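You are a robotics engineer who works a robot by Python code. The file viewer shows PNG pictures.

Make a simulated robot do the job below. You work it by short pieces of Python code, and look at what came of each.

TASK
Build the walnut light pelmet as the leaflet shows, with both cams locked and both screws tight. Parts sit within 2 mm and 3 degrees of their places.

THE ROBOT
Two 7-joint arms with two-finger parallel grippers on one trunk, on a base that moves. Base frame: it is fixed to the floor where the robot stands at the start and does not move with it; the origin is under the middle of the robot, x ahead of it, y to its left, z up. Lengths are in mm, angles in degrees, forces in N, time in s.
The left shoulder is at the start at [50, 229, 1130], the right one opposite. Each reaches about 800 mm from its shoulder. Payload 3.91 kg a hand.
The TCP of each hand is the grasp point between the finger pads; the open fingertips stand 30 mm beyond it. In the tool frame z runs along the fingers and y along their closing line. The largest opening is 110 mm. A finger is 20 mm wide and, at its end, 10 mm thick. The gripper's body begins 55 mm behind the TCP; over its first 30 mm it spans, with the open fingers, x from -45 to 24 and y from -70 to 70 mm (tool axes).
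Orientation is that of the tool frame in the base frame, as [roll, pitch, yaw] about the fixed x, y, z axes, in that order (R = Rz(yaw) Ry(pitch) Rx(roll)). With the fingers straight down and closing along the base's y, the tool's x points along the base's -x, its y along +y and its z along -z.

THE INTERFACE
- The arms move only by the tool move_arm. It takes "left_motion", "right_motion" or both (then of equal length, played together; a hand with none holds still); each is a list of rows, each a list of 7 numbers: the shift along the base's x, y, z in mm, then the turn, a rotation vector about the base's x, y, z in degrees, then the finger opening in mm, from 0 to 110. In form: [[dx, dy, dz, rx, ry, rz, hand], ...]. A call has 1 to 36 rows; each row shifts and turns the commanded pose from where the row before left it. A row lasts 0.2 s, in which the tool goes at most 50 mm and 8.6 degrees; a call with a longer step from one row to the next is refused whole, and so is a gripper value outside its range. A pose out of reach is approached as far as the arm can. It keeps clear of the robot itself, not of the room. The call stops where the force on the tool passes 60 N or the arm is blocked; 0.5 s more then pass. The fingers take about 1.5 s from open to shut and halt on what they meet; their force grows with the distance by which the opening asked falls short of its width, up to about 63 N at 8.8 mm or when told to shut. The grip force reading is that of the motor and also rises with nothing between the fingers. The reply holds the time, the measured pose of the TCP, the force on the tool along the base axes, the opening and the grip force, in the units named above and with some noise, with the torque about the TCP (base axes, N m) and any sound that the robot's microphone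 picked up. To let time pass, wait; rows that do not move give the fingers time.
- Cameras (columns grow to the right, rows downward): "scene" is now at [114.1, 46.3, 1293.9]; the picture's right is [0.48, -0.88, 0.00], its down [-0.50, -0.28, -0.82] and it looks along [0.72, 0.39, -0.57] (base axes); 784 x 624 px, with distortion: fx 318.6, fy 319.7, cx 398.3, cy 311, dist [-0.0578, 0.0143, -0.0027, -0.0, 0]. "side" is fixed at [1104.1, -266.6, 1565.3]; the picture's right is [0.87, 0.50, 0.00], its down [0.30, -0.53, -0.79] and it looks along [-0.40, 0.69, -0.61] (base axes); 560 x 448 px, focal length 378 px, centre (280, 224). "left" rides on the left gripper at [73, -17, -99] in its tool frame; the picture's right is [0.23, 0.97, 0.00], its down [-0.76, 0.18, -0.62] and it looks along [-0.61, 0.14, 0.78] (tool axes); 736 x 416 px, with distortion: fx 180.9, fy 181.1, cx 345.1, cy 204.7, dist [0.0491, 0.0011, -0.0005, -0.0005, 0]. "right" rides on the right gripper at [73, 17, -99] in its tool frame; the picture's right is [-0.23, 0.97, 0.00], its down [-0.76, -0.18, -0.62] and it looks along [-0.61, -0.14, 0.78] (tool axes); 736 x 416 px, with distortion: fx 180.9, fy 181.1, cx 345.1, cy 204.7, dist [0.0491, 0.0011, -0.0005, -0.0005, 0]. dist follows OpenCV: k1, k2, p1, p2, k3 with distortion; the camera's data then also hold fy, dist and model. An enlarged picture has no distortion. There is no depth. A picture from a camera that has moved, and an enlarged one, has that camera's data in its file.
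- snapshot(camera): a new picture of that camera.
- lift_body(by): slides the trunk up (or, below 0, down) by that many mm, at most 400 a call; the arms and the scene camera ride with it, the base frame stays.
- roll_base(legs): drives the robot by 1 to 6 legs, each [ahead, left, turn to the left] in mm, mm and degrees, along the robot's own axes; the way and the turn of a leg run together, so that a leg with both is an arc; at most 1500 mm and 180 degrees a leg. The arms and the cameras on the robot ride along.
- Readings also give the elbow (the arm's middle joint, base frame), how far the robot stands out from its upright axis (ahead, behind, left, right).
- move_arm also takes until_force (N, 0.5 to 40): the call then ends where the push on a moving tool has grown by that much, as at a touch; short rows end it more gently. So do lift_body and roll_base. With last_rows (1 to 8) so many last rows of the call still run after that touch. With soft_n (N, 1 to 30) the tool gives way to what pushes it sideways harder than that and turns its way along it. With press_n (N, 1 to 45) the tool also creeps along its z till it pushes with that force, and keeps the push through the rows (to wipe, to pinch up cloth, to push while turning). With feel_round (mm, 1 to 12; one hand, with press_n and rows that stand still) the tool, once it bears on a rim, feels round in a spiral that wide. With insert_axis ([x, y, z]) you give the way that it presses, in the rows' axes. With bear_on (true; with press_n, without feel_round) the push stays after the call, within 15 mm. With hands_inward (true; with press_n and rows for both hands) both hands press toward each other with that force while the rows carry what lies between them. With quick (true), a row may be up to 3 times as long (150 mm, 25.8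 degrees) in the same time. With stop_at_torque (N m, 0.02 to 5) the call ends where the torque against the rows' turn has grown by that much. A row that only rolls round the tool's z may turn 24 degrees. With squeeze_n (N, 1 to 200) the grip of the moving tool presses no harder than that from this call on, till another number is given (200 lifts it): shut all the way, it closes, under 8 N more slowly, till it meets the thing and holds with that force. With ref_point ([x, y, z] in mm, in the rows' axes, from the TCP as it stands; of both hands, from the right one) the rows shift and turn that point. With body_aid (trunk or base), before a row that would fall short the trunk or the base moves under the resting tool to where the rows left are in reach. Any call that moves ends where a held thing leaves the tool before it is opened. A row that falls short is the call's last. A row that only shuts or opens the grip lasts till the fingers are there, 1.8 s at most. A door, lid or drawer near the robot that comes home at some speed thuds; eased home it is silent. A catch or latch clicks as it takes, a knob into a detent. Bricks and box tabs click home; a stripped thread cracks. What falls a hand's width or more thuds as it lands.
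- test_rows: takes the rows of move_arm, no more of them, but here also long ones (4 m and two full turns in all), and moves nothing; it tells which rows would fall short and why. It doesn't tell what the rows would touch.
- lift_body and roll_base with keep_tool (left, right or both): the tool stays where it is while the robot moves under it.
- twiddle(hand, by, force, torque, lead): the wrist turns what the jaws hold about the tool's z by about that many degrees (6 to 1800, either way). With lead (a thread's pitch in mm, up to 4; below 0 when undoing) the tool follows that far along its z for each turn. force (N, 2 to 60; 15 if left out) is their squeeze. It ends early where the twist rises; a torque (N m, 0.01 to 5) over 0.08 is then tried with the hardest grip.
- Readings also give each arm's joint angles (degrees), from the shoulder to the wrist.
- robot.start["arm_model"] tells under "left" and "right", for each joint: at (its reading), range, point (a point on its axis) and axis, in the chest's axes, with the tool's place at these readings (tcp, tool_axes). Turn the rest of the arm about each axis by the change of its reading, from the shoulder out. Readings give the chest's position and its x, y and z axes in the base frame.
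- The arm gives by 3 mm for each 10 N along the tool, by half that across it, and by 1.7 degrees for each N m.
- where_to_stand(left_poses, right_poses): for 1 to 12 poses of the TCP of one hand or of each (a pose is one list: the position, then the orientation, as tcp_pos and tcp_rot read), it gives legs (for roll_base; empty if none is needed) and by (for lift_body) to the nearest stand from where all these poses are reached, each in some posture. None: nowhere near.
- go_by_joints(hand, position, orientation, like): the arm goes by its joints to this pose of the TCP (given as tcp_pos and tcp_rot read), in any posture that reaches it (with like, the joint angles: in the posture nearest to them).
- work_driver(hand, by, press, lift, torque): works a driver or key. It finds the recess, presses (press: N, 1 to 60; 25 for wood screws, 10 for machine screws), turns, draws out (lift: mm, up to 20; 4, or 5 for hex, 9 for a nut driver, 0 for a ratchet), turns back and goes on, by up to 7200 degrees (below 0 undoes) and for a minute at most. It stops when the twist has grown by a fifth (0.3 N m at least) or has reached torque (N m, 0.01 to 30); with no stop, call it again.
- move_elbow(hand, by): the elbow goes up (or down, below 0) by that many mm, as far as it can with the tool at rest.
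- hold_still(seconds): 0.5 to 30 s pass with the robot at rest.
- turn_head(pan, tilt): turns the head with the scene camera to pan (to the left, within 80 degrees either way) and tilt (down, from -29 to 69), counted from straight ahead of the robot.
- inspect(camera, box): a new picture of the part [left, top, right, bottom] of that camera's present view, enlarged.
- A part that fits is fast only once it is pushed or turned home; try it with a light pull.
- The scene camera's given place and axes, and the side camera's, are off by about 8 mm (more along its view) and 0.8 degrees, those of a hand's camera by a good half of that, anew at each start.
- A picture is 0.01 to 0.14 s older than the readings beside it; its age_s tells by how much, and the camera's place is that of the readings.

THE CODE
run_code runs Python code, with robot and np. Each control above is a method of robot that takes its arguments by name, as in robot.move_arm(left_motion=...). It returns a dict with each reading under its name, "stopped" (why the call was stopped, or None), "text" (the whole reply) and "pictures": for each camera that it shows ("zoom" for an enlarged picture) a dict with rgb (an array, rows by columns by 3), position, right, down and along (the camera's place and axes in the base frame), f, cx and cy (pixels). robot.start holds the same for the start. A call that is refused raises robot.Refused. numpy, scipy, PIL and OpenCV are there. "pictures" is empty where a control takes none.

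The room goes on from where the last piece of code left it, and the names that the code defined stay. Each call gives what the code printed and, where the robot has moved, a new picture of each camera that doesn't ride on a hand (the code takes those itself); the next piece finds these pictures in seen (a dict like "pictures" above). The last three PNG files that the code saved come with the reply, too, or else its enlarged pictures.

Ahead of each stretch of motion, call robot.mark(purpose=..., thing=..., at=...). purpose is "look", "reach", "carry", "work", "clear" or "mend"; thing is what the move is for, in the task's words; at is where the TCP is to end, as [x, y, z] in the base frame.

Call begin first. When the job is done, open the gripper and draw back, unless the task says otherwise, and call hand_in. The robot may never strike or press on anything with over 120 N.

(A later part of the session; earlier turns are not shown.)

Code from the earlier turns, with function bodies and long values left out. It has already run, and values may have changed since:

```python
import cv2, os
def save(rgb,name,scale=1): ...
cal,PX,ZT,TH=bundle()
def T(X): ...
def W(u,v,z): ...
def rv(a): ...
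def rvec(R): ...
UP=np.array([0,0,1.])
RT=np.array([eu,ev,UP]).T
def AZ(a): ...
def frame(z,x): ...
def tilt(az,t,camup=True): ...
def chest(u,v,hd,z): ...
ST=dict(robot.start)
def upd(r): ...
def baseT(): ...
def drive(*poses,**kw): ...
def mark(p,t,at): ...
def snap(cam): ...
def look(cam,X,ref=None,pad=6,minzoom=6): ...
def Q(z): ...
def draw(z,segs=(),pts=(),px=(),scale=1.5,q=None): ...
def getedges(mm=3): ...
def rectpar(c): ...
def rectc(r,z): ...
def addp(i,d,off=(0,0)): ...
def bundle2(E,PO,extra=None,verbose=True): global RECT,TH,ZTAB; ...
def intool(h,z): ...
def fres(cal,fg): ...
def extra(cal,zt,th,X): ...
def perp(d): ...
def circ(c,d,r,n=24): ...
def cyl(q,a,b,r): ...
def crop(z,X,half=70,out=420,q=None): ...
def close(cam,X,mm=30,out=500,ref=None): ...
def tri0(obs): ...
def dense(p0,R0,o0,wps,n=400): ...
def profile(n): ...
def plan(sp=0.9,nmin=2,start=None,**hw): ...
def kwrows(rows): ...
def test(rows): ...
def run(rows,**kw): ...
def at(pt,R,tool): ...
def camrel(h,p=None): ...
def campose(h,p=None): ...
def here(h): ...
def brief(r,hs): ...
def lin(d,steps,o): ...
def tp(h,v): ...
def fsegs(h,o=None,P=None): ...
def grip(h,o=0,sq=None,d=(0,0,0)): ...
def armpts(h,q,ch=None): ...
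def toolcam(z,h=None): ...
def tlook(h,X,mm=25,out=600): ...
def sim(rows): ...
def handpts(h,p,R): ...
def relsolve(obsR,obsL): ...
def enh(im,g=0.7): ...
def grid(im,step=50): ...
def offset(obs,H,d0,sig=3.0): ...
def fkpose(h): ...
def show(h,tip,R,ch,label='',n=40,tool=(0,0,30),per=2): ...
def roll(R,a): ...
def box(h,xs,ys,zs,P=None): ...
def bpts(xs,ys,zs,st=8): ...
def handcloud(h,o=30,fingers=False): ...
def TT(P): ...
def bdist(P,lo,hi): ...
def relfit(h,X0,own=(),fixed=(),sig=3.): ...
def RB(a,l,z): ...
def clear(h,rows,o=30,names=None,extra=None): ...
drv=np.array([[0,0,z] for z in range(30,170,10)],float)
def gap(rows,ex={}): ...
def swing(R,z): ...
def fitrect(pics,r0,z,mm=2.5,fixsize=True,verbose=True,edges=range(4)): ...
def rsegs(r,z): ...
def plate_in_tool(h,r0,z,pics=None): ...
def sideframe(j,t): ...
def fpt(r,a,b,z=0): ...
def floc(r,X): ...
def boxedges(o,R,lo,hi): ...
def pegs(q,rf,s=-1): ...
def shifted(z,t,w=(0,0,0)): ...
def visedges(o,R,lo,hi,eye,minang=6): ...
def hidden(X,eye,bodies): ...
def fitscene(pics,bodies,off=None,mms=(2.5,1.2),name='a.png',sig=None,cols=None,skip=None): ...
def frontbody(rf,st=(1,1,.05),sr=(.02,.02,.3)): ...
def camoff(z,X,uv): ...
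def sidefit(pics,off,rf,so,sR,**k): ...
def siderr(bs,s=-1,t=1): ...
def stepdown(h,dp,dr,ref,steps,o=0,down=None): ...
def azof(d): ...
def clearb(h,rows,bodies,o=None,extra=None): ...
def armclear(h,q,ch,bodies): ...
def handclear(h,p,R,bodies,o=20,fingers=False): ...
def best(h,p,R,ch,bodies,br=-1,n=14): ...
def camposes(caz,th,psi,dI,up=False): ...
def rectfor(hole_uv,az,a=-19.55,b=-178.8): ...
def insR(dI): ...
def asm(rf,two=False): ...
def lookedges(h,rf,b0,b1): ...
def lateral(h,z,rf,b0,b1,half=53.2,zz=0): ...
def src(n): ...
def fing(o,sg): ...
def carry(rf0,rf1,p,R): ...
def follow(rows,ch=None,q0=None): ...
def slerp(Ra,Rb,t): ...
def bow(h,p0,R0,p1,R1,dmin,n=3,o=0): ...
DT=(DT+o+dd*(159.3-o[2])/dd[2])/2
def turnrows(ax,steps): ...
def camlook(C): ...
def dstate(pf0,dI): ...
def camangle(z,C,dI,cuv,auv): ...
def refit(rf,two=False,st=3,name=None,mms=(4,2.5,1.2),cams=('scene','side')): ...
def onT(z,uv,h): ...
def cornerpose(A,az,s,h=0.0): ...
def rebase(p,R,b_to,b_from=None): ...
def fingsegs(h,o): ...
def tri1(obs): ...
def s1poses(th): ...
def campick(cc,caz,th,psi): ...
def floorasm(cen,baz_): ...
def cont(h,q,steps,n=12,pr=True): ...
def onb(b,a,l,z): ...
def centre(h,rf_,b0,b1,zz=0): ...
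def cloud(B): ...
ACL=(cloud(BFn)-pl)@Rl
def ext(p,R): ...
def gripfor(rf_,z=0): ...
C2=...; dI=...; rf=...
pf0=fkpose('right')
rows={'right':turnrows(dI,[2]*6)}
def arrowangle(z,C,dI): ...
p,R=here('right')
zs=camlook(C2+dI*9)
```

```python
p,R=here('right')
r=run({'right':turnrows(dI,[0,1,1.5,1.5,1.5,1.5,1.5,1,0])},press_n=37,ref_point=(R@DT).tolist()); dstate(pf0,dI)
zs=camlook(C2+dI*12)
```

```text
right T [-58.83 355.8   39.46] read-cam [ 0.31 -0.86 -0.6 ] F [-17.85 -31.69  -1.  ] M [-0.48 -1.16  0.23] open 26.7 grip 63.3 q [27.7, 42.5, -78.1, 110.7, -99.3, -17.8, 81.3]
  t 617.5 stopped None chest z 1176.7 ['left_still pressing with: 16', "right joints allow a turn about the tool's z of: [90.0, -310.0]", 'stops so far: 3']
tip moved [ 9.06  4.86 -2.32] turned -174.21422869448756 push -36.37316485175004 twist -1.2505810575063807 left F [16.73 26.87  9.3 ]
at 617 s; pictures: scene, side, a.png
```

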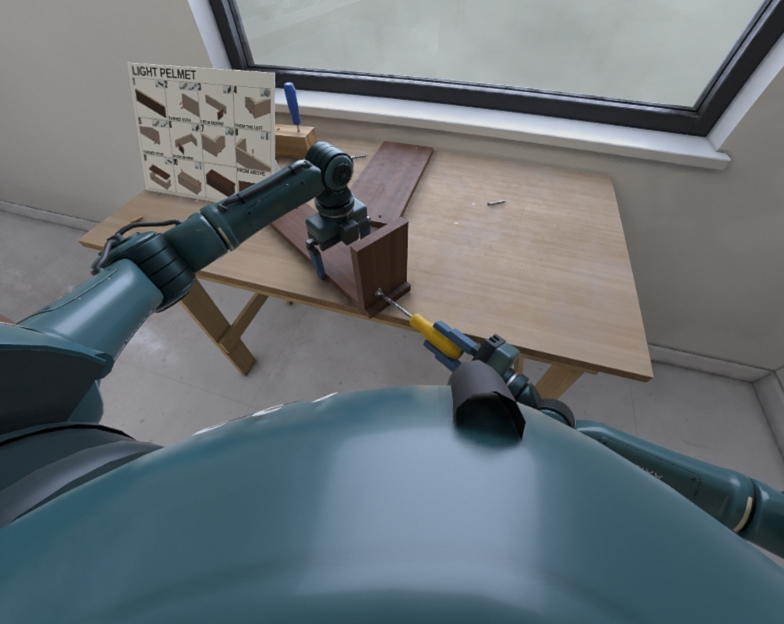

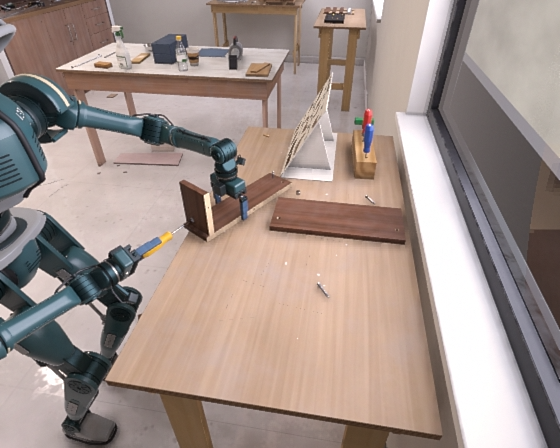

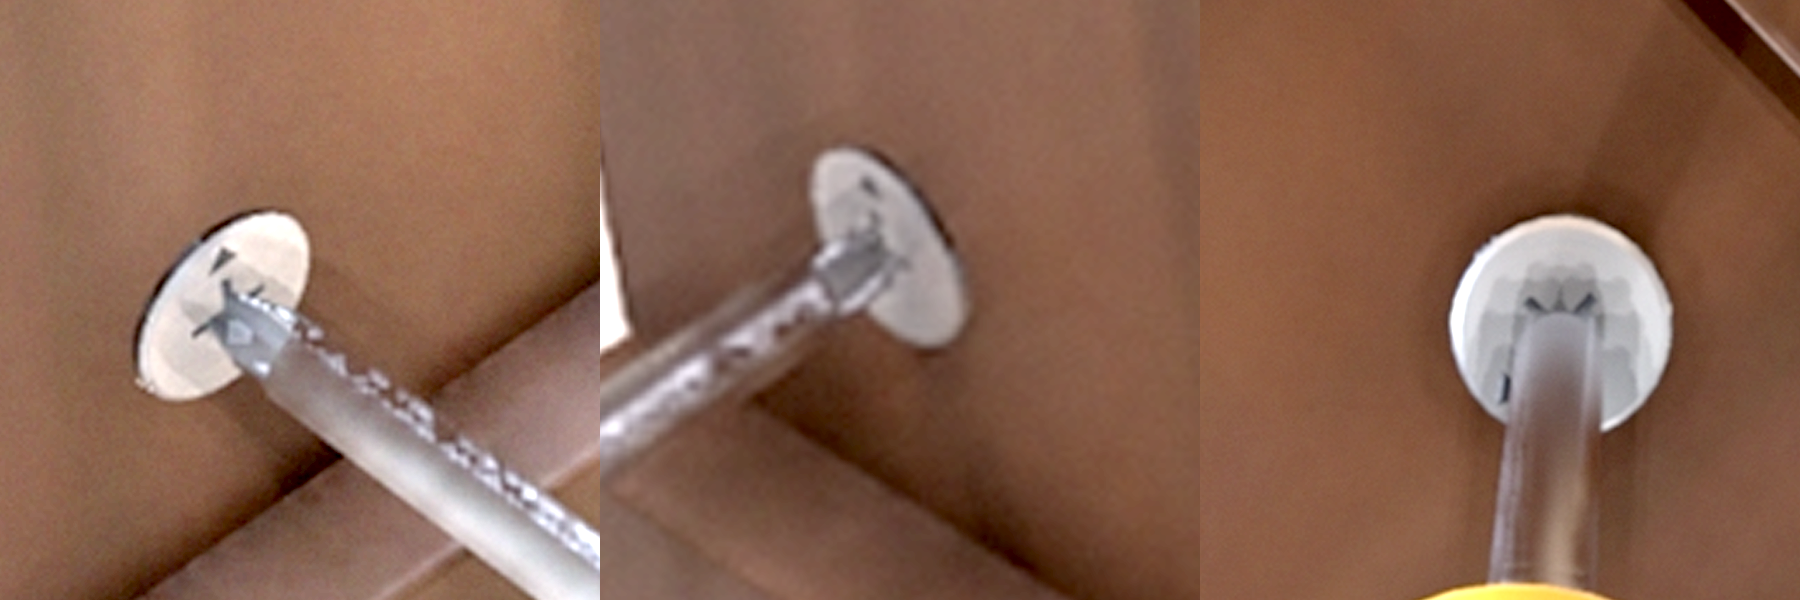

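```python
p,R=here('right')
mark('clear','first cam',p-dI*35)
rows=lin(-dI,[3,6,9,11,12,9,4],0); rows[0,3:6]=-dI*2; rows[1,3:6]=-dI*1.5
r=run({'right':rows}); brief(r,['left'])
rfg=rf.copy(); rfg[:2]+=np.array([1.5,2.5])
rf,Bn=refit(rfg); C2=fpt(rf,-19.6,-188.6,24.1); zs=camlook(C2)
pl,Rl=here('left'); pr,Rr_=here('right')
rf4=rectfor((52,468),152,a=-19.6,b=187.6)
pl3,Rl3=carry(rf,rf4,pl,Rl); dang=np.degrees(rf4[2]-rf[2]); print(T(pl3),dang)
wl=[(pl+UP*22,Rl,0)]+[(pl+(pl3-pl)*t**1.5+UP*38,rv(UP*dang*t)@Rl,0) for t in(.06,.3,.6,.94)]+[(pl3+UP*22,Rl3,0),(pl3+UP*11,Rl3,0)]
Rw=tilt(15,45); pw=RB(400,-300,300)
R0=swing(frame(dI,UP),Rr_[:,2]); ro0=rvec(R0.T@Rr_)[2]%360; print('roll',ro0)
pa=pr-dI*25+UP*8
bw=bow('right',pa,R0,pw,Rw,280)
wr=[(pa,roll(R0,ro0*0.85),0)]+[(p,roll(R,ro0*f),0) for (p,R,o),f in zip(bw,(.6,.38,.17))]+[(pw,Rw,0)]
rows=plan(0.9,left=wl,right=wr); print(len(rows['left']))
follow(rows); t=test(rows); gap(rows,{'right':drv,'left':ACL})
```

```text
right T [-79.99 320.61  42.13] read-cam [-0.36 -0.44  1.33] F [-0.13 -0.06 -1.2 ] M [-0.02  0.02  0.01] open 26.7 grip 62.9 q [26.6, 49.9, -80.5, 115.6, -104.4, -22.0, 85.2]
  t 619.2 stopped None chest z 1177.2 ['left_still pressing with: 16', "right joints allow a turn about the tool's z of: [90.0, -300.0]", 'stops so far: 3']
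  left T [ 97.87 593.93  32.09] read-cam [ 1.08 -2.06  0.47] F [0.67 6.71 8.9 ] M [ 0.45 -0.15 -0.12] open 106.7 grip 62.6 q [59.6, 31.9, -59.5, 73.9, 60.9, -94.6, -89.9]
  t 619.2 stopped None chest z 1177.2 ['left_still pressing with: 16', "right joints allow a turn about the tool's z of: [90.0, -300.0]", 'stops so far: 3']
edges 36 rms mm 0.4485075762406976
  front moved [ 1.28  1.86 -0.03 -0.02 -0.02 -0.6 ] +- [0.33 0.44 0.1  0.05 0.07 0.05]
  side moved [-0.23  2.54 -0.04 -0.05 -0.05 -0.67] +- [0.36 0.43 0.15 0.08 0.08 0.11]
  cams [[0.4, 0.4, -0.4], [-0.0, -0.1, 0.2]]
rf [123.78 635.85] -30.266364398067225
[147.   685.75  32.09] 182.26636439806725
roll 123.25583457459352
29
   left [ 60.  32. -59.  75.  61. -95. -90.] 0.0 el [-172.  728.  211.]
   left [  61.   32.  -55.   74.   60. -101.  -60.] 0.0 el [-167.  725.  215.]
   left [  60.   30.  -50.   71.   57. -103.  -29.] 0.0 el [-166.  719.  210.]
   left [  59.   28.  -45.   66.   53. -104.    1.] 0.0 el [-163.  712.  207.]
   left [  60.   27.  -40.   59.   48. -104.   30.] 0.0 el [-158.  704.  207.]
   left [  61.   24.  -35.   52.   44. -102.   59.] 0.0 el [-151.  696.  211.]
   left [ 60.  23. -34.  47.  42. -99.  65.] 0.0 el [-150.  690.  207.]
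   right [  26.   50.  -81.  116. -105.  -22.   85.] 0.0 el [-261. -114.  147.]
   right [  22.   56.  -74.  122. -102.  -19.   61.] 0.0 el [-283. -138.  164.]
   right [ 34.  66. -77. 132. -49. -20.   0.] 0.0 el [-273. -165.  220.]
   right [ 66.  74. -95. 134.  -9. -24. -41.] 0.0 el [-261. -182.  293.]
   right [ 101.   81. -110.  134.   45.  -32.  -97.] 0.0 el [-289. -195.  343.]
   right [ 118.   88. -102.  137.   75.  -61. -133.] 0.0 el [-327. -203.  346.]
   right [ 122.   90.  -98.  138.   80.  -71. -140.] 0.0 el [-334. -204.  346.]
test(29 rows): every row is in reach
gap [27, 20, 22, 28, 43, 58, 72, 87, 104, 122, 142, 163, 187, 213, 240, 270, 300, 325, 348, 368, 385, 389, 381, 370, 362, 363, 373, 384, 390]
at 619 s; pictures: scene, side, a.png
```

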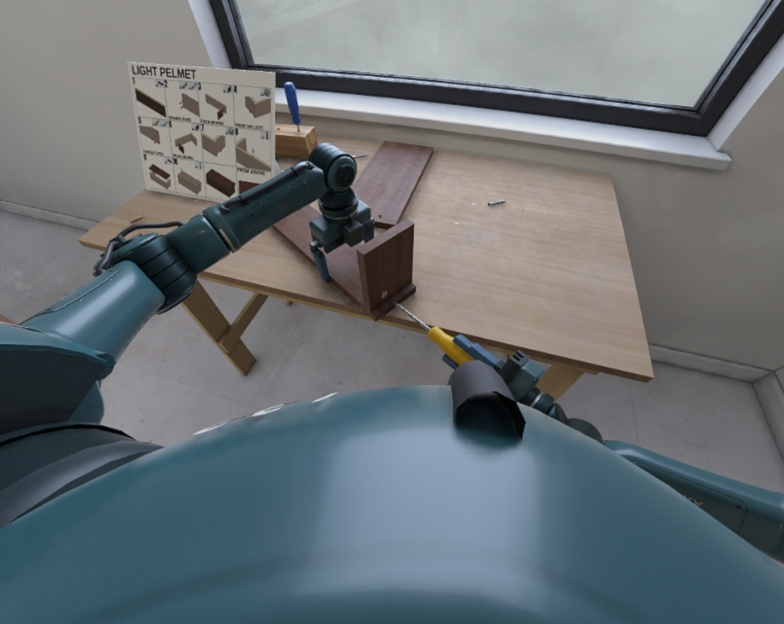

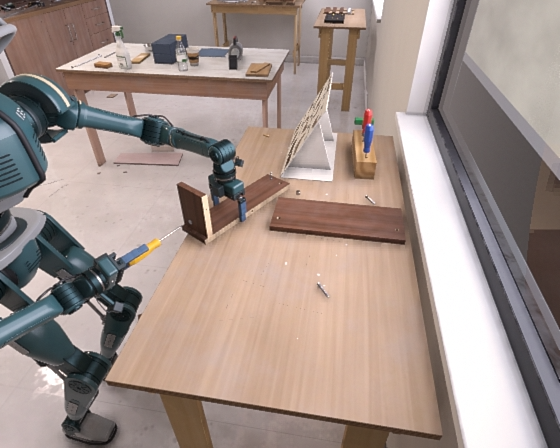

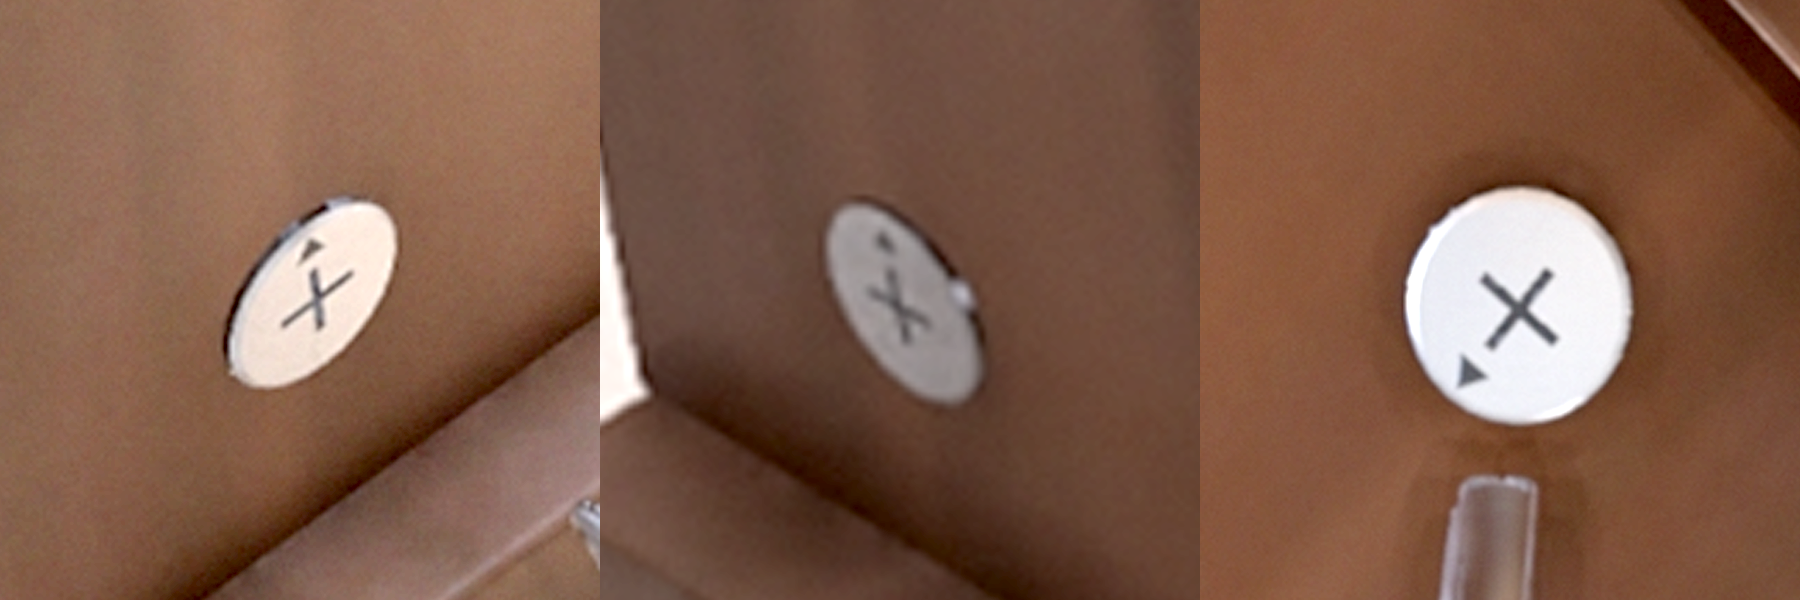

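```python
print(camangle(zs[0],C2,dI,(317,299),(310,250)),camangle(zs[1],C2,dI,(299,308),(285,241)))
mark('mend','front board, second end to the right again',pl3)
r=run(rows)
if not r['stopped']:
    r=run({'left':lin(-UP,[1.5,1.5,1,1,1,1,1,1,1,1,1,1],0)},until_force=7)
```

```text
(np.float64(176.43735363173914), np.float64(5.293209793726817)) (np.float64(178.15588294932041), np.float64(5.534151444672754))
  left T [145.14 681.13  34.03] read-cam [ 0.46 -0.09  0.03] F [-0.06  0.67 -7.  ] M [ 0.01 -0.01  0.  ] open 106.7 grip 62.7 q [57.7, 23.0, -32.4, 50.5, 39.5, -98.7, 66.5]
  right T [-19.72  51.45 300.69] read-cam [ 0.03 -0.   -1.44] F [ 0.85 -0.86 -1.4 ] M [-0.01  0.01 -0.03] open 26.7 grip 63.4 q [116.5, 89.7, -91.6, 137.7, 80.6, -70.9, -139.6]
  t 626.1 stopped None chest z 1175.5 ["left joints allow a turn about the tool's z of: [240.0, -130.0]", "right joints allow a turn about the tool's z of: [310.0, -30.0]", 'stops so far: 3']
  left T [146.93 680.75  31.03] read-cam [-1.23 -0.82  1.73] F [ 0.87  0.31 -4.5 ] M [-0.07 -0.08  0.05] open 106.7 grip 62.7 q [58.0, 22.7, -32.3, 49.4, 39.5, -98.4, 65.9]
  t 627.9 stopped stopped in row 7 (left hand): the force on the tool changed by as much as was asked; the commanded pose now lies on the row's line, as far along as the tool got chest z 1175.4 ["left joints allow a turn about the tool's z of: [240.0, -130.0]", 'stops so far: 3', "stopped in row 7 (left hand): the force on the tool changed by as much as was asked; the commanded pose now lies on the row's line, as far along as the tool got"]
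at 628 s; pictures: scene, side
```

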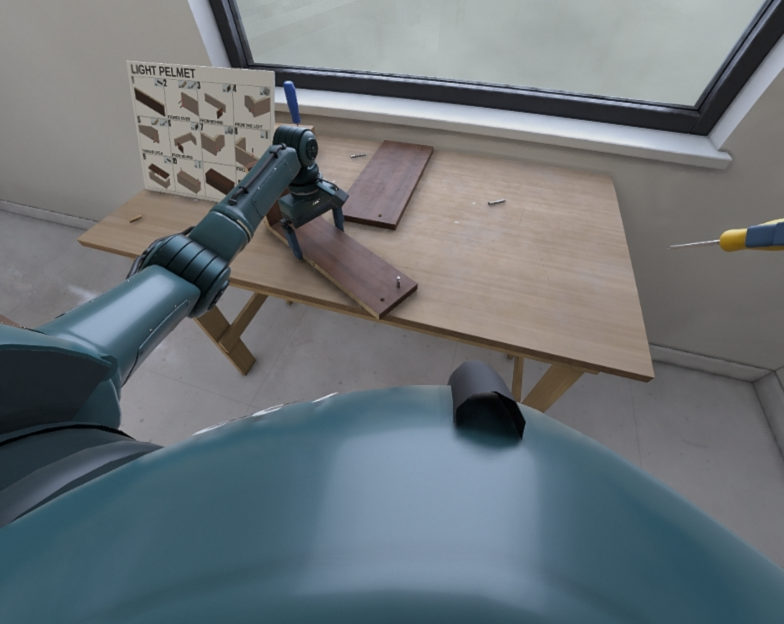

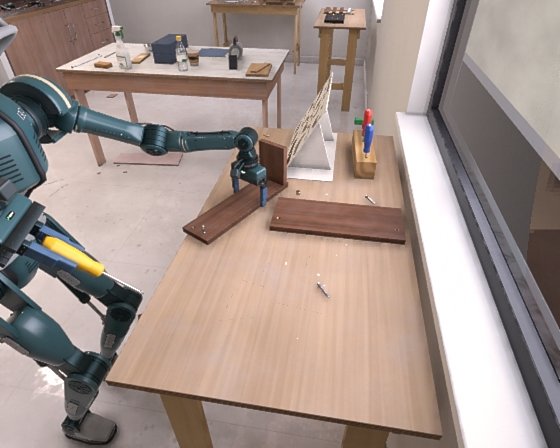

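```python
mark('clear','front board',here('left')[0]+UP*50)
r=grip('left',110,200,d=(0,0,0.5))
if ST['left_opening']>109:
    r=run({'left':lin(UP,[3,8,14,16,10],110)})
rf,Bn=refit(rf4,st=4)
Bs=asm(rf); Bs['top']=dict(o=W(441.3,607.5,0),R=RT,lo=(-200,-80,0),hi=(200,80,17.6))
fc=W(-418,723,0); fc[2]=TH/2; fj=122.5
def floorgrip(fc,fj,th,camup):
    Rg=tilt(fj,th,camup); t=np.radians(th); pg=fc-AZ(fj)*(30*np.sin(t)-2+(0 if camup else 0)); pg[2]=10*np.sin(t)+30*np.cos(t)
    F0=sideframe(AZ(fj),AZ(fj+90)); O0=fc+AZ(fj)*71
    F1=sideframe(-UP,AZ(np.degrees(rf[2]))); O1=fpt(rf,0,178.8)
    return pg,Rg,O1+F1@F0.T@(pg-O0),F1@F0.T@Rg
pl,Rl=here('left'); b0=(*baseT(),ST['chest position'][2]); bF=(-490,340,-14)
for camup in(False,True):
    pg,Rg,pp,Rp=floorgrip(fc,fj,32,camup); print(camup,T(pg),T(pp),RT.T@Rp[:,2],RT.T@Rp[:,0])
    pa=pg+UP*(394+130); p0,R0=rebase(pa,Rg,bF); bP=(-410,240,0,1176)
    steps=[(b0,pl,Rl),(b0,W(-120,640,110),slerp(Rl,R0,.2)),(b0,W(-330,700,-80),slerp(Rl,R0,.6)),(b0,p0,R0),((*bF,b0[3]),pa,Rg),((*bF,781),pa-UP*394,Rg),((*bF,781),pg,Rg),((*bF,781),pg+UP*130,Rg),((*bF,1176),pa,Rg),
      (bP,*rebase(pa,Rg,bF,bP)),(bP,W(-200,620,20),slerp(Rg,Rp,.4)),(bP,W(-40,560,190),slerp(Rg,Rp,.8)),(bP,pp+UP*50,Rp),(bP,pp,Rp)]
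    cont('left',ST['left_joint angles'],steps)
```

```text
left T [145.29 679.54  32.82] read-cam [-0.55  0.12 -0.17] F [ 0.01 -0.54 -0.8 ] M [-0.02 -0.    0.03] open 110.0 grip 0.0 q [57.5, 23.0, -32.2, 50.5, 39.4, -98.4, 66.4]
  t 628.7 stopped None chest z 1175.5 ["left joints allow a turn about the tool's z of: [240.0, -130.0]", 'stops so far: 3']
  left T [145.23 680.03  84.51] read-cam [-0.81  0.18  0.14] F [ 0.34 -0.24 -0.7 ] M [ 0.01 -0.    0.  ] open 110.0 grip 0.0 q [60.8, 23.9, -31.0, 54.3, 40.1, -105.1, 67.5]
  t 630.2 stopped None chest z 1175.5 ["left joints allow a turn about the tool's z of: [250.0, -130.0]", 'stops so far: 3']
edges 21 rms mm 0.49866728428530804
  front moved [-0.07 -6.41 -0.03  0.09  0.21  0.17] +- [0.32 0.57 0.1  0.08 0.13 0.05]
  side moved [-0.25 -4.93 -0.13  0.24 -0.   -0.6 ] +- [0.42 0.81 0.21 0.21 0.17 0.3 ]
  cams [[-1.6, -4.5, -0.5], [0.0, 0.1, 0.3]]
rf [122.7  636.43] 152.17309584611675
False [-410.53  711.28 -809.8 ] [ 49.49 497.72 102.47] [-0.4  -0.75 -0.53] [-0.25 -0.47  0.85]
   [  35.   59.  -35.  129.   70. -115.  127.] e0.0 el [-310.  828.  208.]
   [-11.  80. -50. 134.  34. -80. 169.] e0.0 el [-424.  861.  263.]
   [-37.  35. -26.  88.   6. -71. 172.] e0.0 el [-557.  721.  118.]
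   [-38.  35. -25.  88.   6. -71. 172.] e0.0 el [-485.  749.  118.]
   [-38.  35. -25.  88.   6. -72. 172.] e0.0 el [-485.  750. -276.]
   [-14.  17. -31.  34.   2. -45. 167.] e0.0 el [-418.  642. -355.]
   [-38.  35. -25.  88.   6. -72. 172.] e0.0 el [-485.  750. -276.]
   [-37.  35. -25.  88.   6. -71. 172.] e0.0 el [-485.  749.  118.]
   [-37.  35. -25.  88.   6. -71. 172.] e0.0 el [-504.  638.  118.]
   [-61.  73.  37. 131.  77. -84. 128.] e0.0 el [-421.  769.  284.]
   [-53. 107.  45.  99. 140. -85.  91.] e0.0 el [-267.  761.  387.]
   [-66. 130.  40.  80. 164. -80.  64.] e29.0 el [-164.  700.  406.]
   [-66. 131.  34.  84. 164. -72.  60.] e46.8 el [-161.  697.  406.]
True [-410.53  711.28 -809.8 ] [ 49.49 497.72 102.47] [-0.4  -0.75 -0.53] [ 0.25  0.47 -0.85]
   [  33.   59.  -30.  124.   78. -114.   89.] e0.0 el [-313.  827.  204.]
   [-10.  82. -46. 129.  54. -74.  51.] e0.0 el [-419.  865.  277.]
   [-14.  51. -67.  88.  22. -65.  17.] e0.0 el [-462.  787.  131.]
   [-14.  51. -67.  88.  22. -65.  17.] e0.0 el [-373.  784.  131.]
   [-14.  51. -67.  88.  22. -66.  17.] e0.0 el [-373.  784. -263.]
   [ -5.  24. -69.  34.  25. -43.   2.] e0.0 el [-378.  659. -351.]
   [-14.  51. -67.  88.  22. -65.  17.] e0.0 el [-373.  784. -263.]
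   [-14.  51. -67.  88.  22. -65.  17.] e0.0 el [-373.  784.  131.]
   [-14.  51. -67.  88.  22. -65.  17.] e0.0 el [-404.  699.  131.]
   [  8. 103. -47. 131.  87. -59. -48.] e0.0 el [-354.  774.  392.]
   [  39.   66.  -25.   99.  117. -108.  -71.] e0.0 el [-261.  749.  243.]
   [  50.   42.  -32.   71.  113. -113.  -88.] e0.0 el [-169.  669.  195.]
   [  46.   41.  -33.   67.  110. -111.  -95.] e0.0 el [-174.  663.  180.]
at 630 s; pictures: scene, side, 1852_zoom.png, 1854_zoom.png
```

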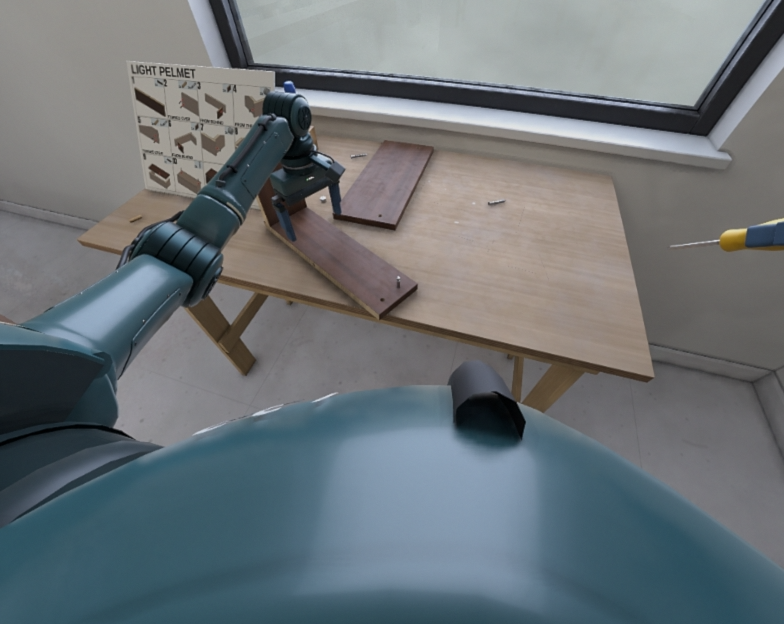

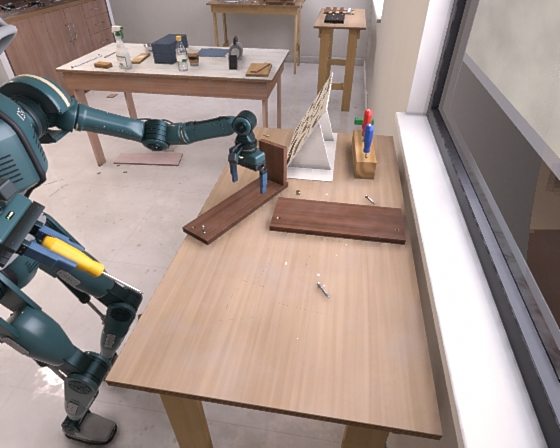

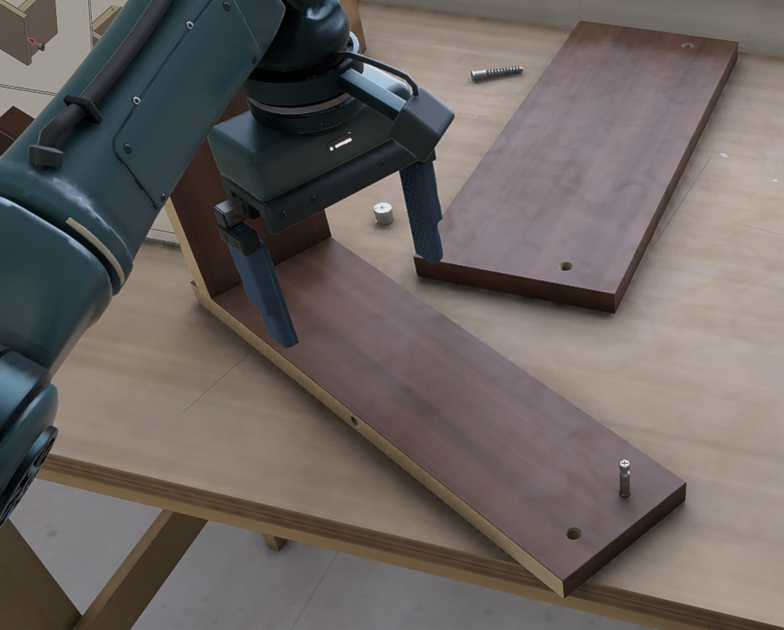

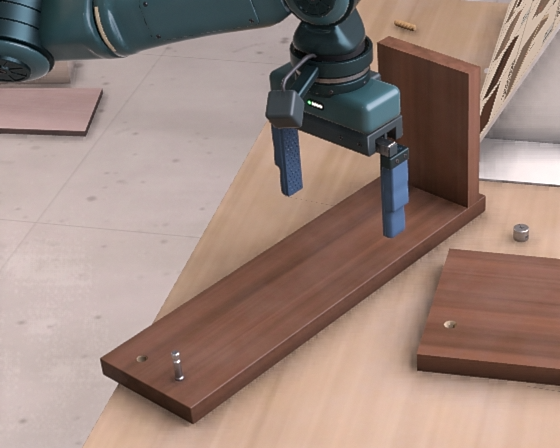

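```python
pg,Rg,pp,Rp=floorgrip(fc,fj,32,True); pa=pg+UP*(394+120); p0,R0=rebase(pa,Rg,bF)
rows=plan(0.95,left=[(W(-120,660,115),slerp(Rl,R0,.25),110),(W(-310,730,-80),slerp(Rl,R0,.65),110),(p0,R0,110)])
clearb('left',rows,Bs); t=test(rows)
if 'every row' in t:
    mark('mend','fallen second end piece',pg)
    r=run(rows)
    if not r['stopped']: r=drive(bF)
    if not r['stopped']:
        print('elbow',T(ST['left_elbow']),'tip',T(tp('right',DT)))
        r=upd(robot.lift_body(by=float(max(-400,ST['trunk travel left (down, up)'][0])))); brief(r,['left'])
        zl=snap('left'); save(zl['rgb'],'a.png',2)
```

```text
f37 f39 f43 f46 f53 t66 t77 t104 t134 t154 t167 t185 t205 t219 t224 t234 t250 t272 t297 t323 t339 t345
test(22 rows): every row is in reach
  left T [-475.29  708.39 -297.95] read-cam [ 0.85 -2.17  0.7 ] F [ 0.03 -0.76  0.  ] M [-0.01  0.06  0.01] open 110.0 grip 0.0 q [1.5, 51.0, -91.0, 84.5, 27.4, -59.8, 27.3]
  t 635.1 stopped None chest z 1175.7 ["left joints allow a turn about the tool's z of: [230.0, -220.0]", 'stops so far: 3']
drive [[-51.   7. -18.]] -> [-485.56  339.07  -13.77] None
elbow [-323.81  770.68  123.75] tip [-60.58 -52.75 188.16]
  left T [-411.38  714.06 -419.61] read-cam [ 0.8  -1.57 -1.14] F [1.56 0.15 0.7 ] M [0.   0.01 0.  ] open 110.0 grip 0.1 q [1.4, 51.1, -90.8, 84.7, 27.3, -59.8, 27.4]
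  t 638.8 stopped None chest z 1052.3 ["left hand out of reach, approached as far as the arm can: row 1 (row 1: the arm would meet the robot's body; short by 273.0 mm and 0.0 degrees)", 'stops so far: 3']
at 639 s; pictures: scene, side, a.png
```

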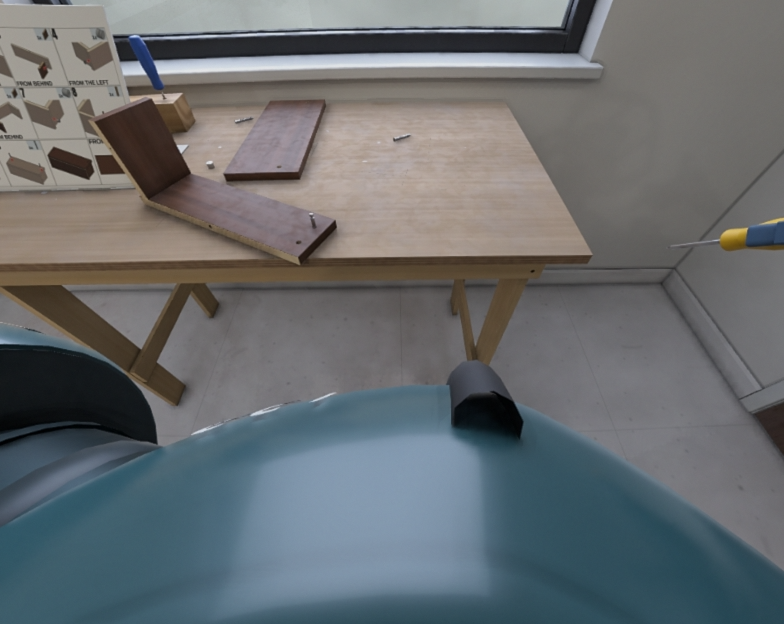

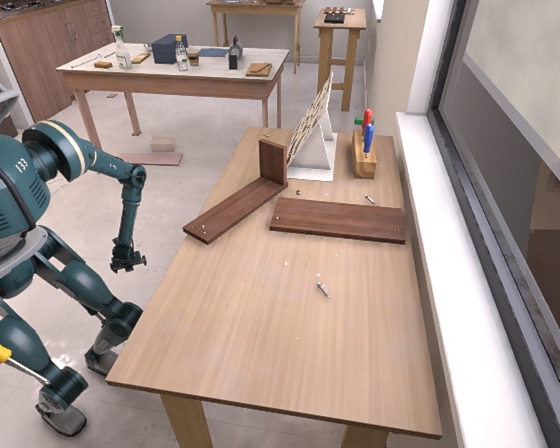

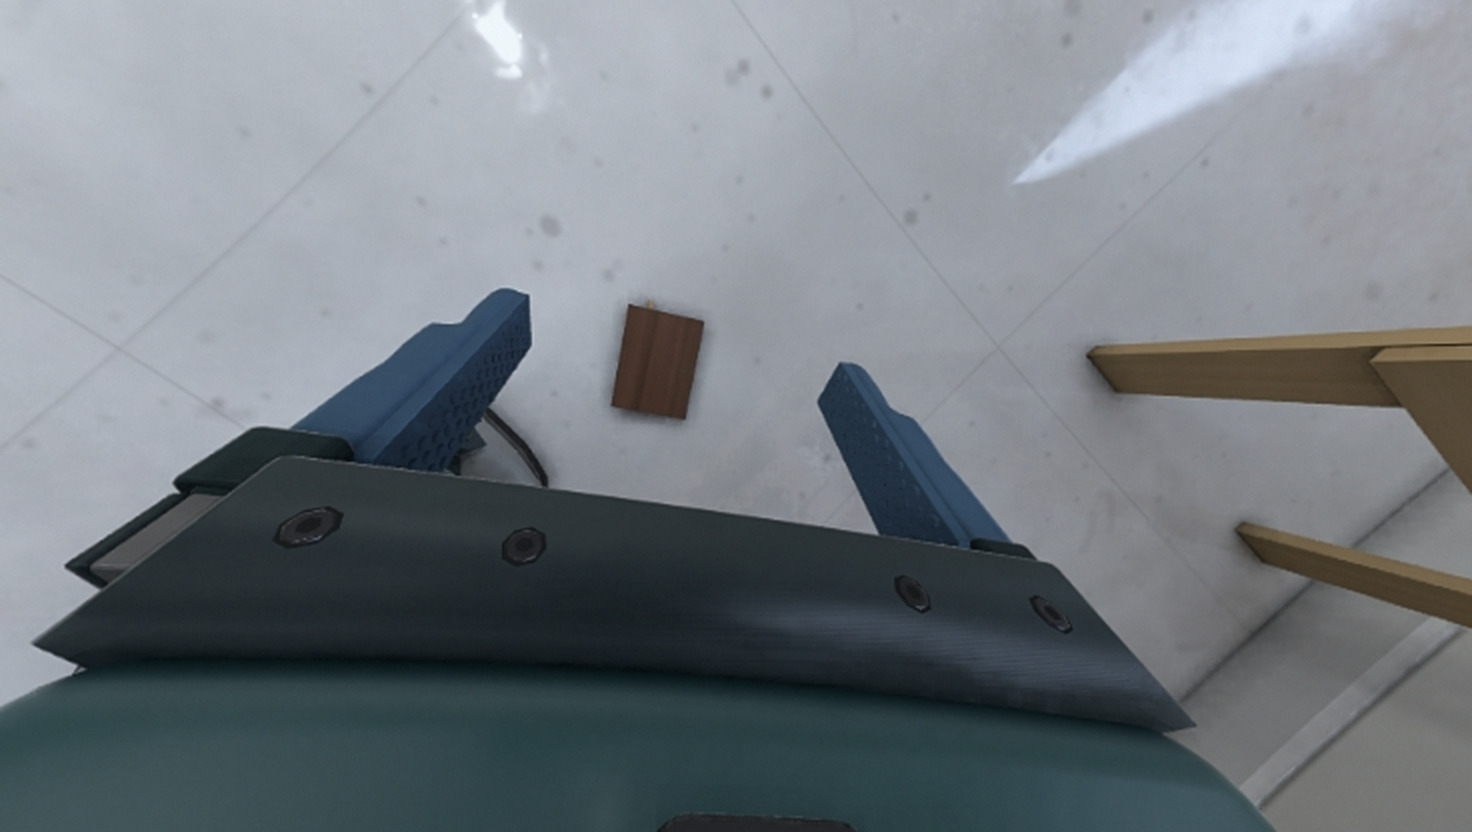

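```python
rs=np.array([-418,723,np.radians(122.5),142,107.]); c=rectc(rs,TH)
z=look('left',c,pad=10); rs=fitrect([z],rs,TH,mm=8); c=rectc(rs,TH); save(draw(z,[(c[i],c[(i+1)%4]) for i in range(4)],scale=1.2),'a.png')
fc=W(rs[0],rs[1],0); fc[2]=TH/2; fj=np.degrees(rs[2])
pg,Rg,pp,Rp=floorgrip(fc,fj,27,True); wr_=T(pg-Rg[:,2]*190); hd=-14; c_,s_=np.cos(np.radians(hd)),np.sin(np.radians(hd))
bF=(wr_[0]-(40*c_-380*s_),wr_[1]-(40*s_+380*c_),hd); print(bF,wr_,best('left',pg,Rg,chest(*bF,781),Bs,0,10))
r=drive(bF,keep_tool='left')
if not r['stopped']:
    r=upd(robot.lift_body(by=float(ST['trunk travel left (down, up)'][0]))); brief(r,['left']); print('elbow',T(ST['left_elbow']))
```

```text
rect [-414.48  727.97    2.14  142.    107.  ] 122.50588318793253 rms 0.6876701496056964 [(0, 25), (1, 25), (2, 25), (3, 20)]
(np.float64(-492.62176238518094), np.float64(286.38831280152993), -14) [-361.88  645.42 -639.98] m25 arm314 [-9, 2, 60, 30, 138, 27, 115] el[-417, 532, -367]
drive [[  6. -53.  -0.]] -> [-489.69  287.69  -14.07] None
  left T [-412.06  712.29 -692.62] read-cam [0.09 0.74 0.18] F [-0.31 -0.52  0.6 ] M [ 0.02 -0.02  0.  ] open 110.0 grip 0.1 q [0.3, 55.1, -90.5, 80.4, 28.9, -52.2, 23.4]
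  t 644.6 stopped None chest z 783.4 ['stops so far: 3']
elbow [-332.23  732.87 -252.85]
at 645 s; pictures: scene, side, a.png
```

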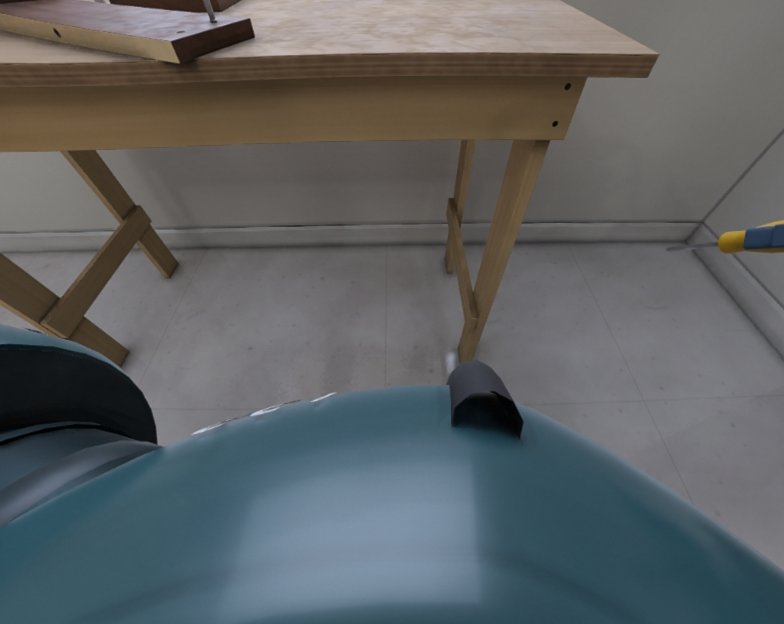

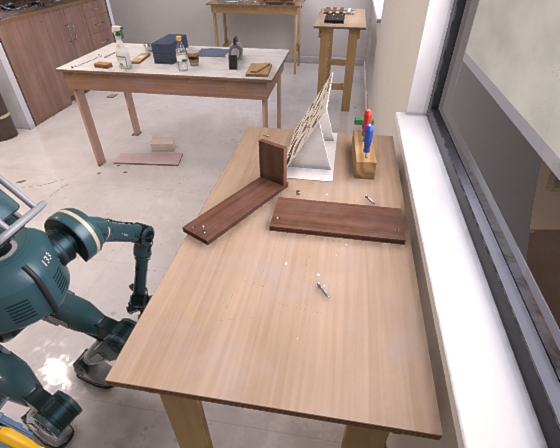

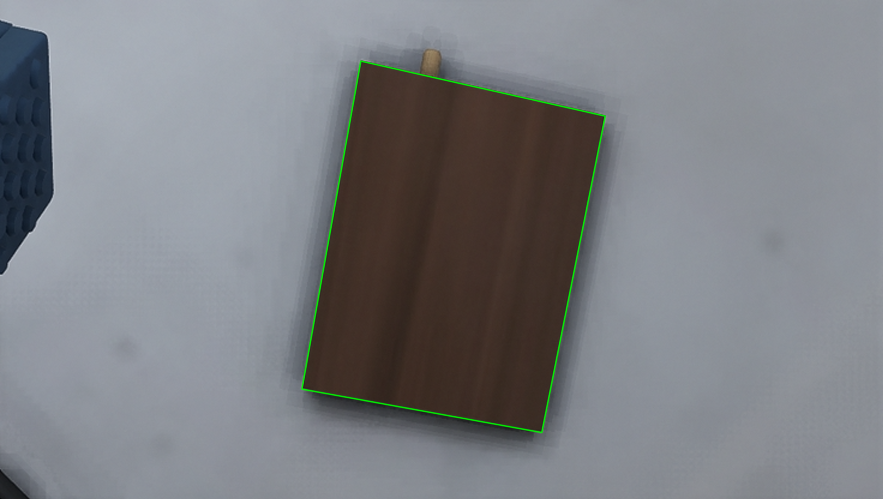

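```python
c=rectc(rs,TH); z=look('left',c,pad=10); rs=fitrect([z],rs,TH,mm=5)
fc=W(rs[0],rs[1],0); fc[2]=TH/2; fj=np.degrees(rs[2]); pg,Rg,pp,Rp=floorgrip(fc,fj,27,True)
rows=plan(0.6,nmin=5,left=[(pg+UP*24,Rg,110)]); rows2={'left':np.r_[rows['left'],lin(-UP,[12,13],110)]}; follow(rows2); t=test(rows2)
if 'every row' in t:
    r=run(rows)
    c=rectc(rs,TH); z=look('left',np.array([x+(AZ(fj)*35 if (x-fc)@AZ(fj)<0 else 0) for x in c]),pad=25); rs2=fitrect([z],rs,TH,mm=4,fixsize=False,edges=(0,1,2)); c=rectc(rs2,TH)
    save(draw(z,[(c[i],c[(i+1)%4]) for i in range(4)],scale=1.2),'a.png'); p,R=here('left'); print([np.round(R.T@(x-p),1) for x in c])
```

```text
rect [-415.2   726.53    2.14  142.    107.  ] 122.45974466105999 rms 0.5637016106152871 [(0, 25), (1, 25), (2, 25), (3, 17)]
   left [  0.  54. -90.  79.  29. -51.  23.] 0.0 el [-331.  731. -254.]
   left [  0.  52. -90.  75.  29. -49.  22.] 0.0 el [-334.  724. -263.]
   left [ -0.  49. -90.  68.  30. -45.  21.] 0.0 el [-338.  711. -277.]
   left [ -0.  45. -90.  60.  31. -40.  18.] 0.0 el [-343.  696. -292.]
   left [ -1.  41. -91.  52.  33. -36.  16.] 0.0 el [-347.  680. -305.]
   left [ -1.  38. -91.  47.  35. -33.  13.] 0.0 el [-350.  669. -313.]
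   left [ -1.  37. -91.  45.  36. -33.  13.] 0.0 el [-352.  665. -316.]
   left [ -1.  33. -91.  38.  39. -30.   8.] 0.0 el [-356.  647. -327.]
   left [ -1.  28. -90.  27.  46. -26.   1.] 0.0 el [-363.  621. -341.]
   left [ -1.  28. -90.  27.  46. -26.   1.] 0.0 el [-363.  621. -341.]
test(9 rows): every row is in reach
  left T [-406.7   718.07 -787.11] read-cam [-1.65 -0.66  1.87] F [-0.02  0.22  0.5 ] M [-0.01  0.01  0.01] open 110.0 grip 0.0 q [-0.7, 38.0, -90.2, 46.9, 35.8, -33.2, 12.5]
  t 646.4 stopped None chest z 780.4 ["left joints allow a turn about the tool's z of: [210.0, -200.0]", 'stops so far: 3']
rect [-434.49  760.27    2.14   64.27  106.52] 122.48023393002907 rms 0.021440108413975836 [(0, 25), (1, 25), (2, 25)]
[array([-0. , 52.6, 40.2]), array([57.3, 52.8, 69.3]), array([ 57.5, -53.7,  69.6]), array([  0.3, -53.9,  40.5])]
at 646 s; pictures: scene, side, a.png
```

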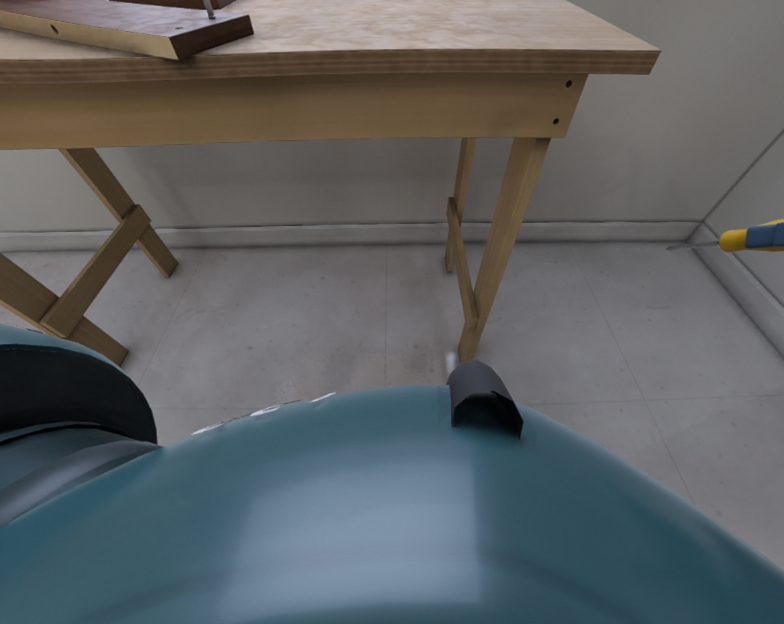

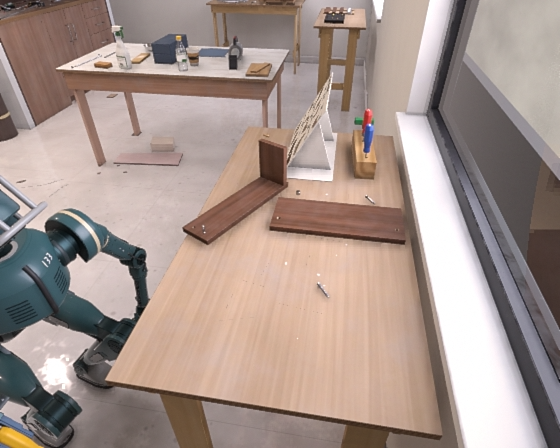

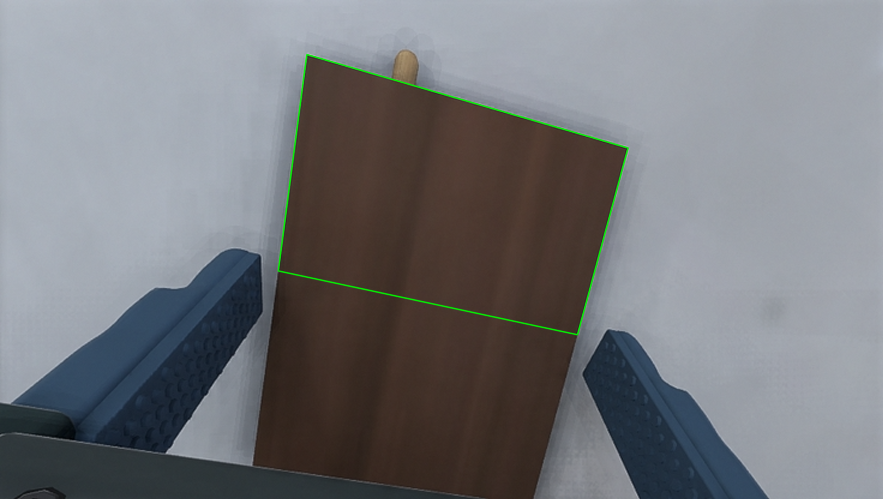

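```python
rows=lin(-UP,[1.5,2.5,3,3,4,3,2,1.5,1,1,1,1],110); rows[0,:3]+=R[:,1]*-0.55
r=run({'left':rows},until_force=3)
r=grip('left',0,200,d=(0,0,0.3))
p,R=here('left')
c=rectc(rs,TH); z=look('left',np.array([x+(AZ(fj)*45 if (x-fc)@AZ(fj)<0 else 0) for x in c]),pad=25); rs2=fitrect([z],rs,TH,mm=4,edges=(0,1,2))
fj2=np.degrees(rs2[2]); O0=W(rs2[0],rs2[1],0)+AZ(fj2)*71; O0[2]=TH/2; F0=sideframe(AZ(fj2),AZ(fj2+90))
SO=R.T@(O0-p); SR=R.T@F0; print(SO,SR)
pcs=np.array([SO+SR@np.array([x,y,z]) for x in(-142,-71,0,15) for y in(-53.5,0,53.5) for z in(-8.8,8.8)])
if ST['left_opening']>105:
    mark('mend','second end piece, back onto the front board',pp)
    rows=plan(0.6,left=[(p+UP*40,R,0),(p+UP*170+AZ(76)*15,R,0)]); r=run(rows)
    zl=snap('left'); save(zl['rgb'],'a.png',1.5)
```

```text
left T [-408.78  717.1  -809.53] read-cam [-0.75 -1.91  0.28] F [-0.72  0.07  0.5 ] M [-0.02 -0.02 -0.02] open 110.0 grip 0.1 q [-1.0, 29.8, -89.6, 31.6, 42.9, -27.8, 3.7]
  t 649.5 stopped stopped in row 12 (left hand): the force on the tool changed by as much as was asked; the commanded pose now lies on the row's line, as far along as the tool got chest z 780.5 ["left joints allow a turn about the tool's z of: [190.0, -190.0]", 'stops so far: 3', "stopped in row 12 (left hand): the force on the tool changed by as much as was asked; the commanded pose now lies on the row's line, as far along as the tool got"]
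  left T [-408.79  717.9  -808.51] read-cam [-0.44 -1.97 -1.14] F [ 0.1  -0.57 -0.3 ] M [0.05 0.01 0.03] open 106.6 grip 62.6 q [-0.9, 29.8, -89.6, 31.6, 43.0, -27.7, 3.6]
  t 650.3 stopped None chest z 780.6 ["left joints allow a turn about the tool's z of: [190.0, -190.0]", 'stops so far: 3']
rect [-415.57  728.67    2.14  142.    107.  ] 122.42609473302261 rms 0.36462120694897154 [(0, 20), (1, 25), (2, 22)]
[64.03  0.3  58.74] [[ 0.89  0.    0.45]
 [ 0.   -1.   -0.  ]
 [ 0.45  0.   -0.89]]
  left T [-405.24  732.84 -638.42] read-cam [-0.9  -2.24  0.18] F [ 0.22  0.02 -1.1 ] M [-0.01 -0.04  0.03] open 106.6 grip 62.9 q [-3.8, 68.5, -86.9, 95.4, 24.2, -49.1, 25.9]
  t 652.6 stopped None chest z 780.6 ["left joints allow a turn about the tool's z of: [220.0, -230.0]", 'stops so far: 3']
at 653 s; pictures: scene, side, a.png
```

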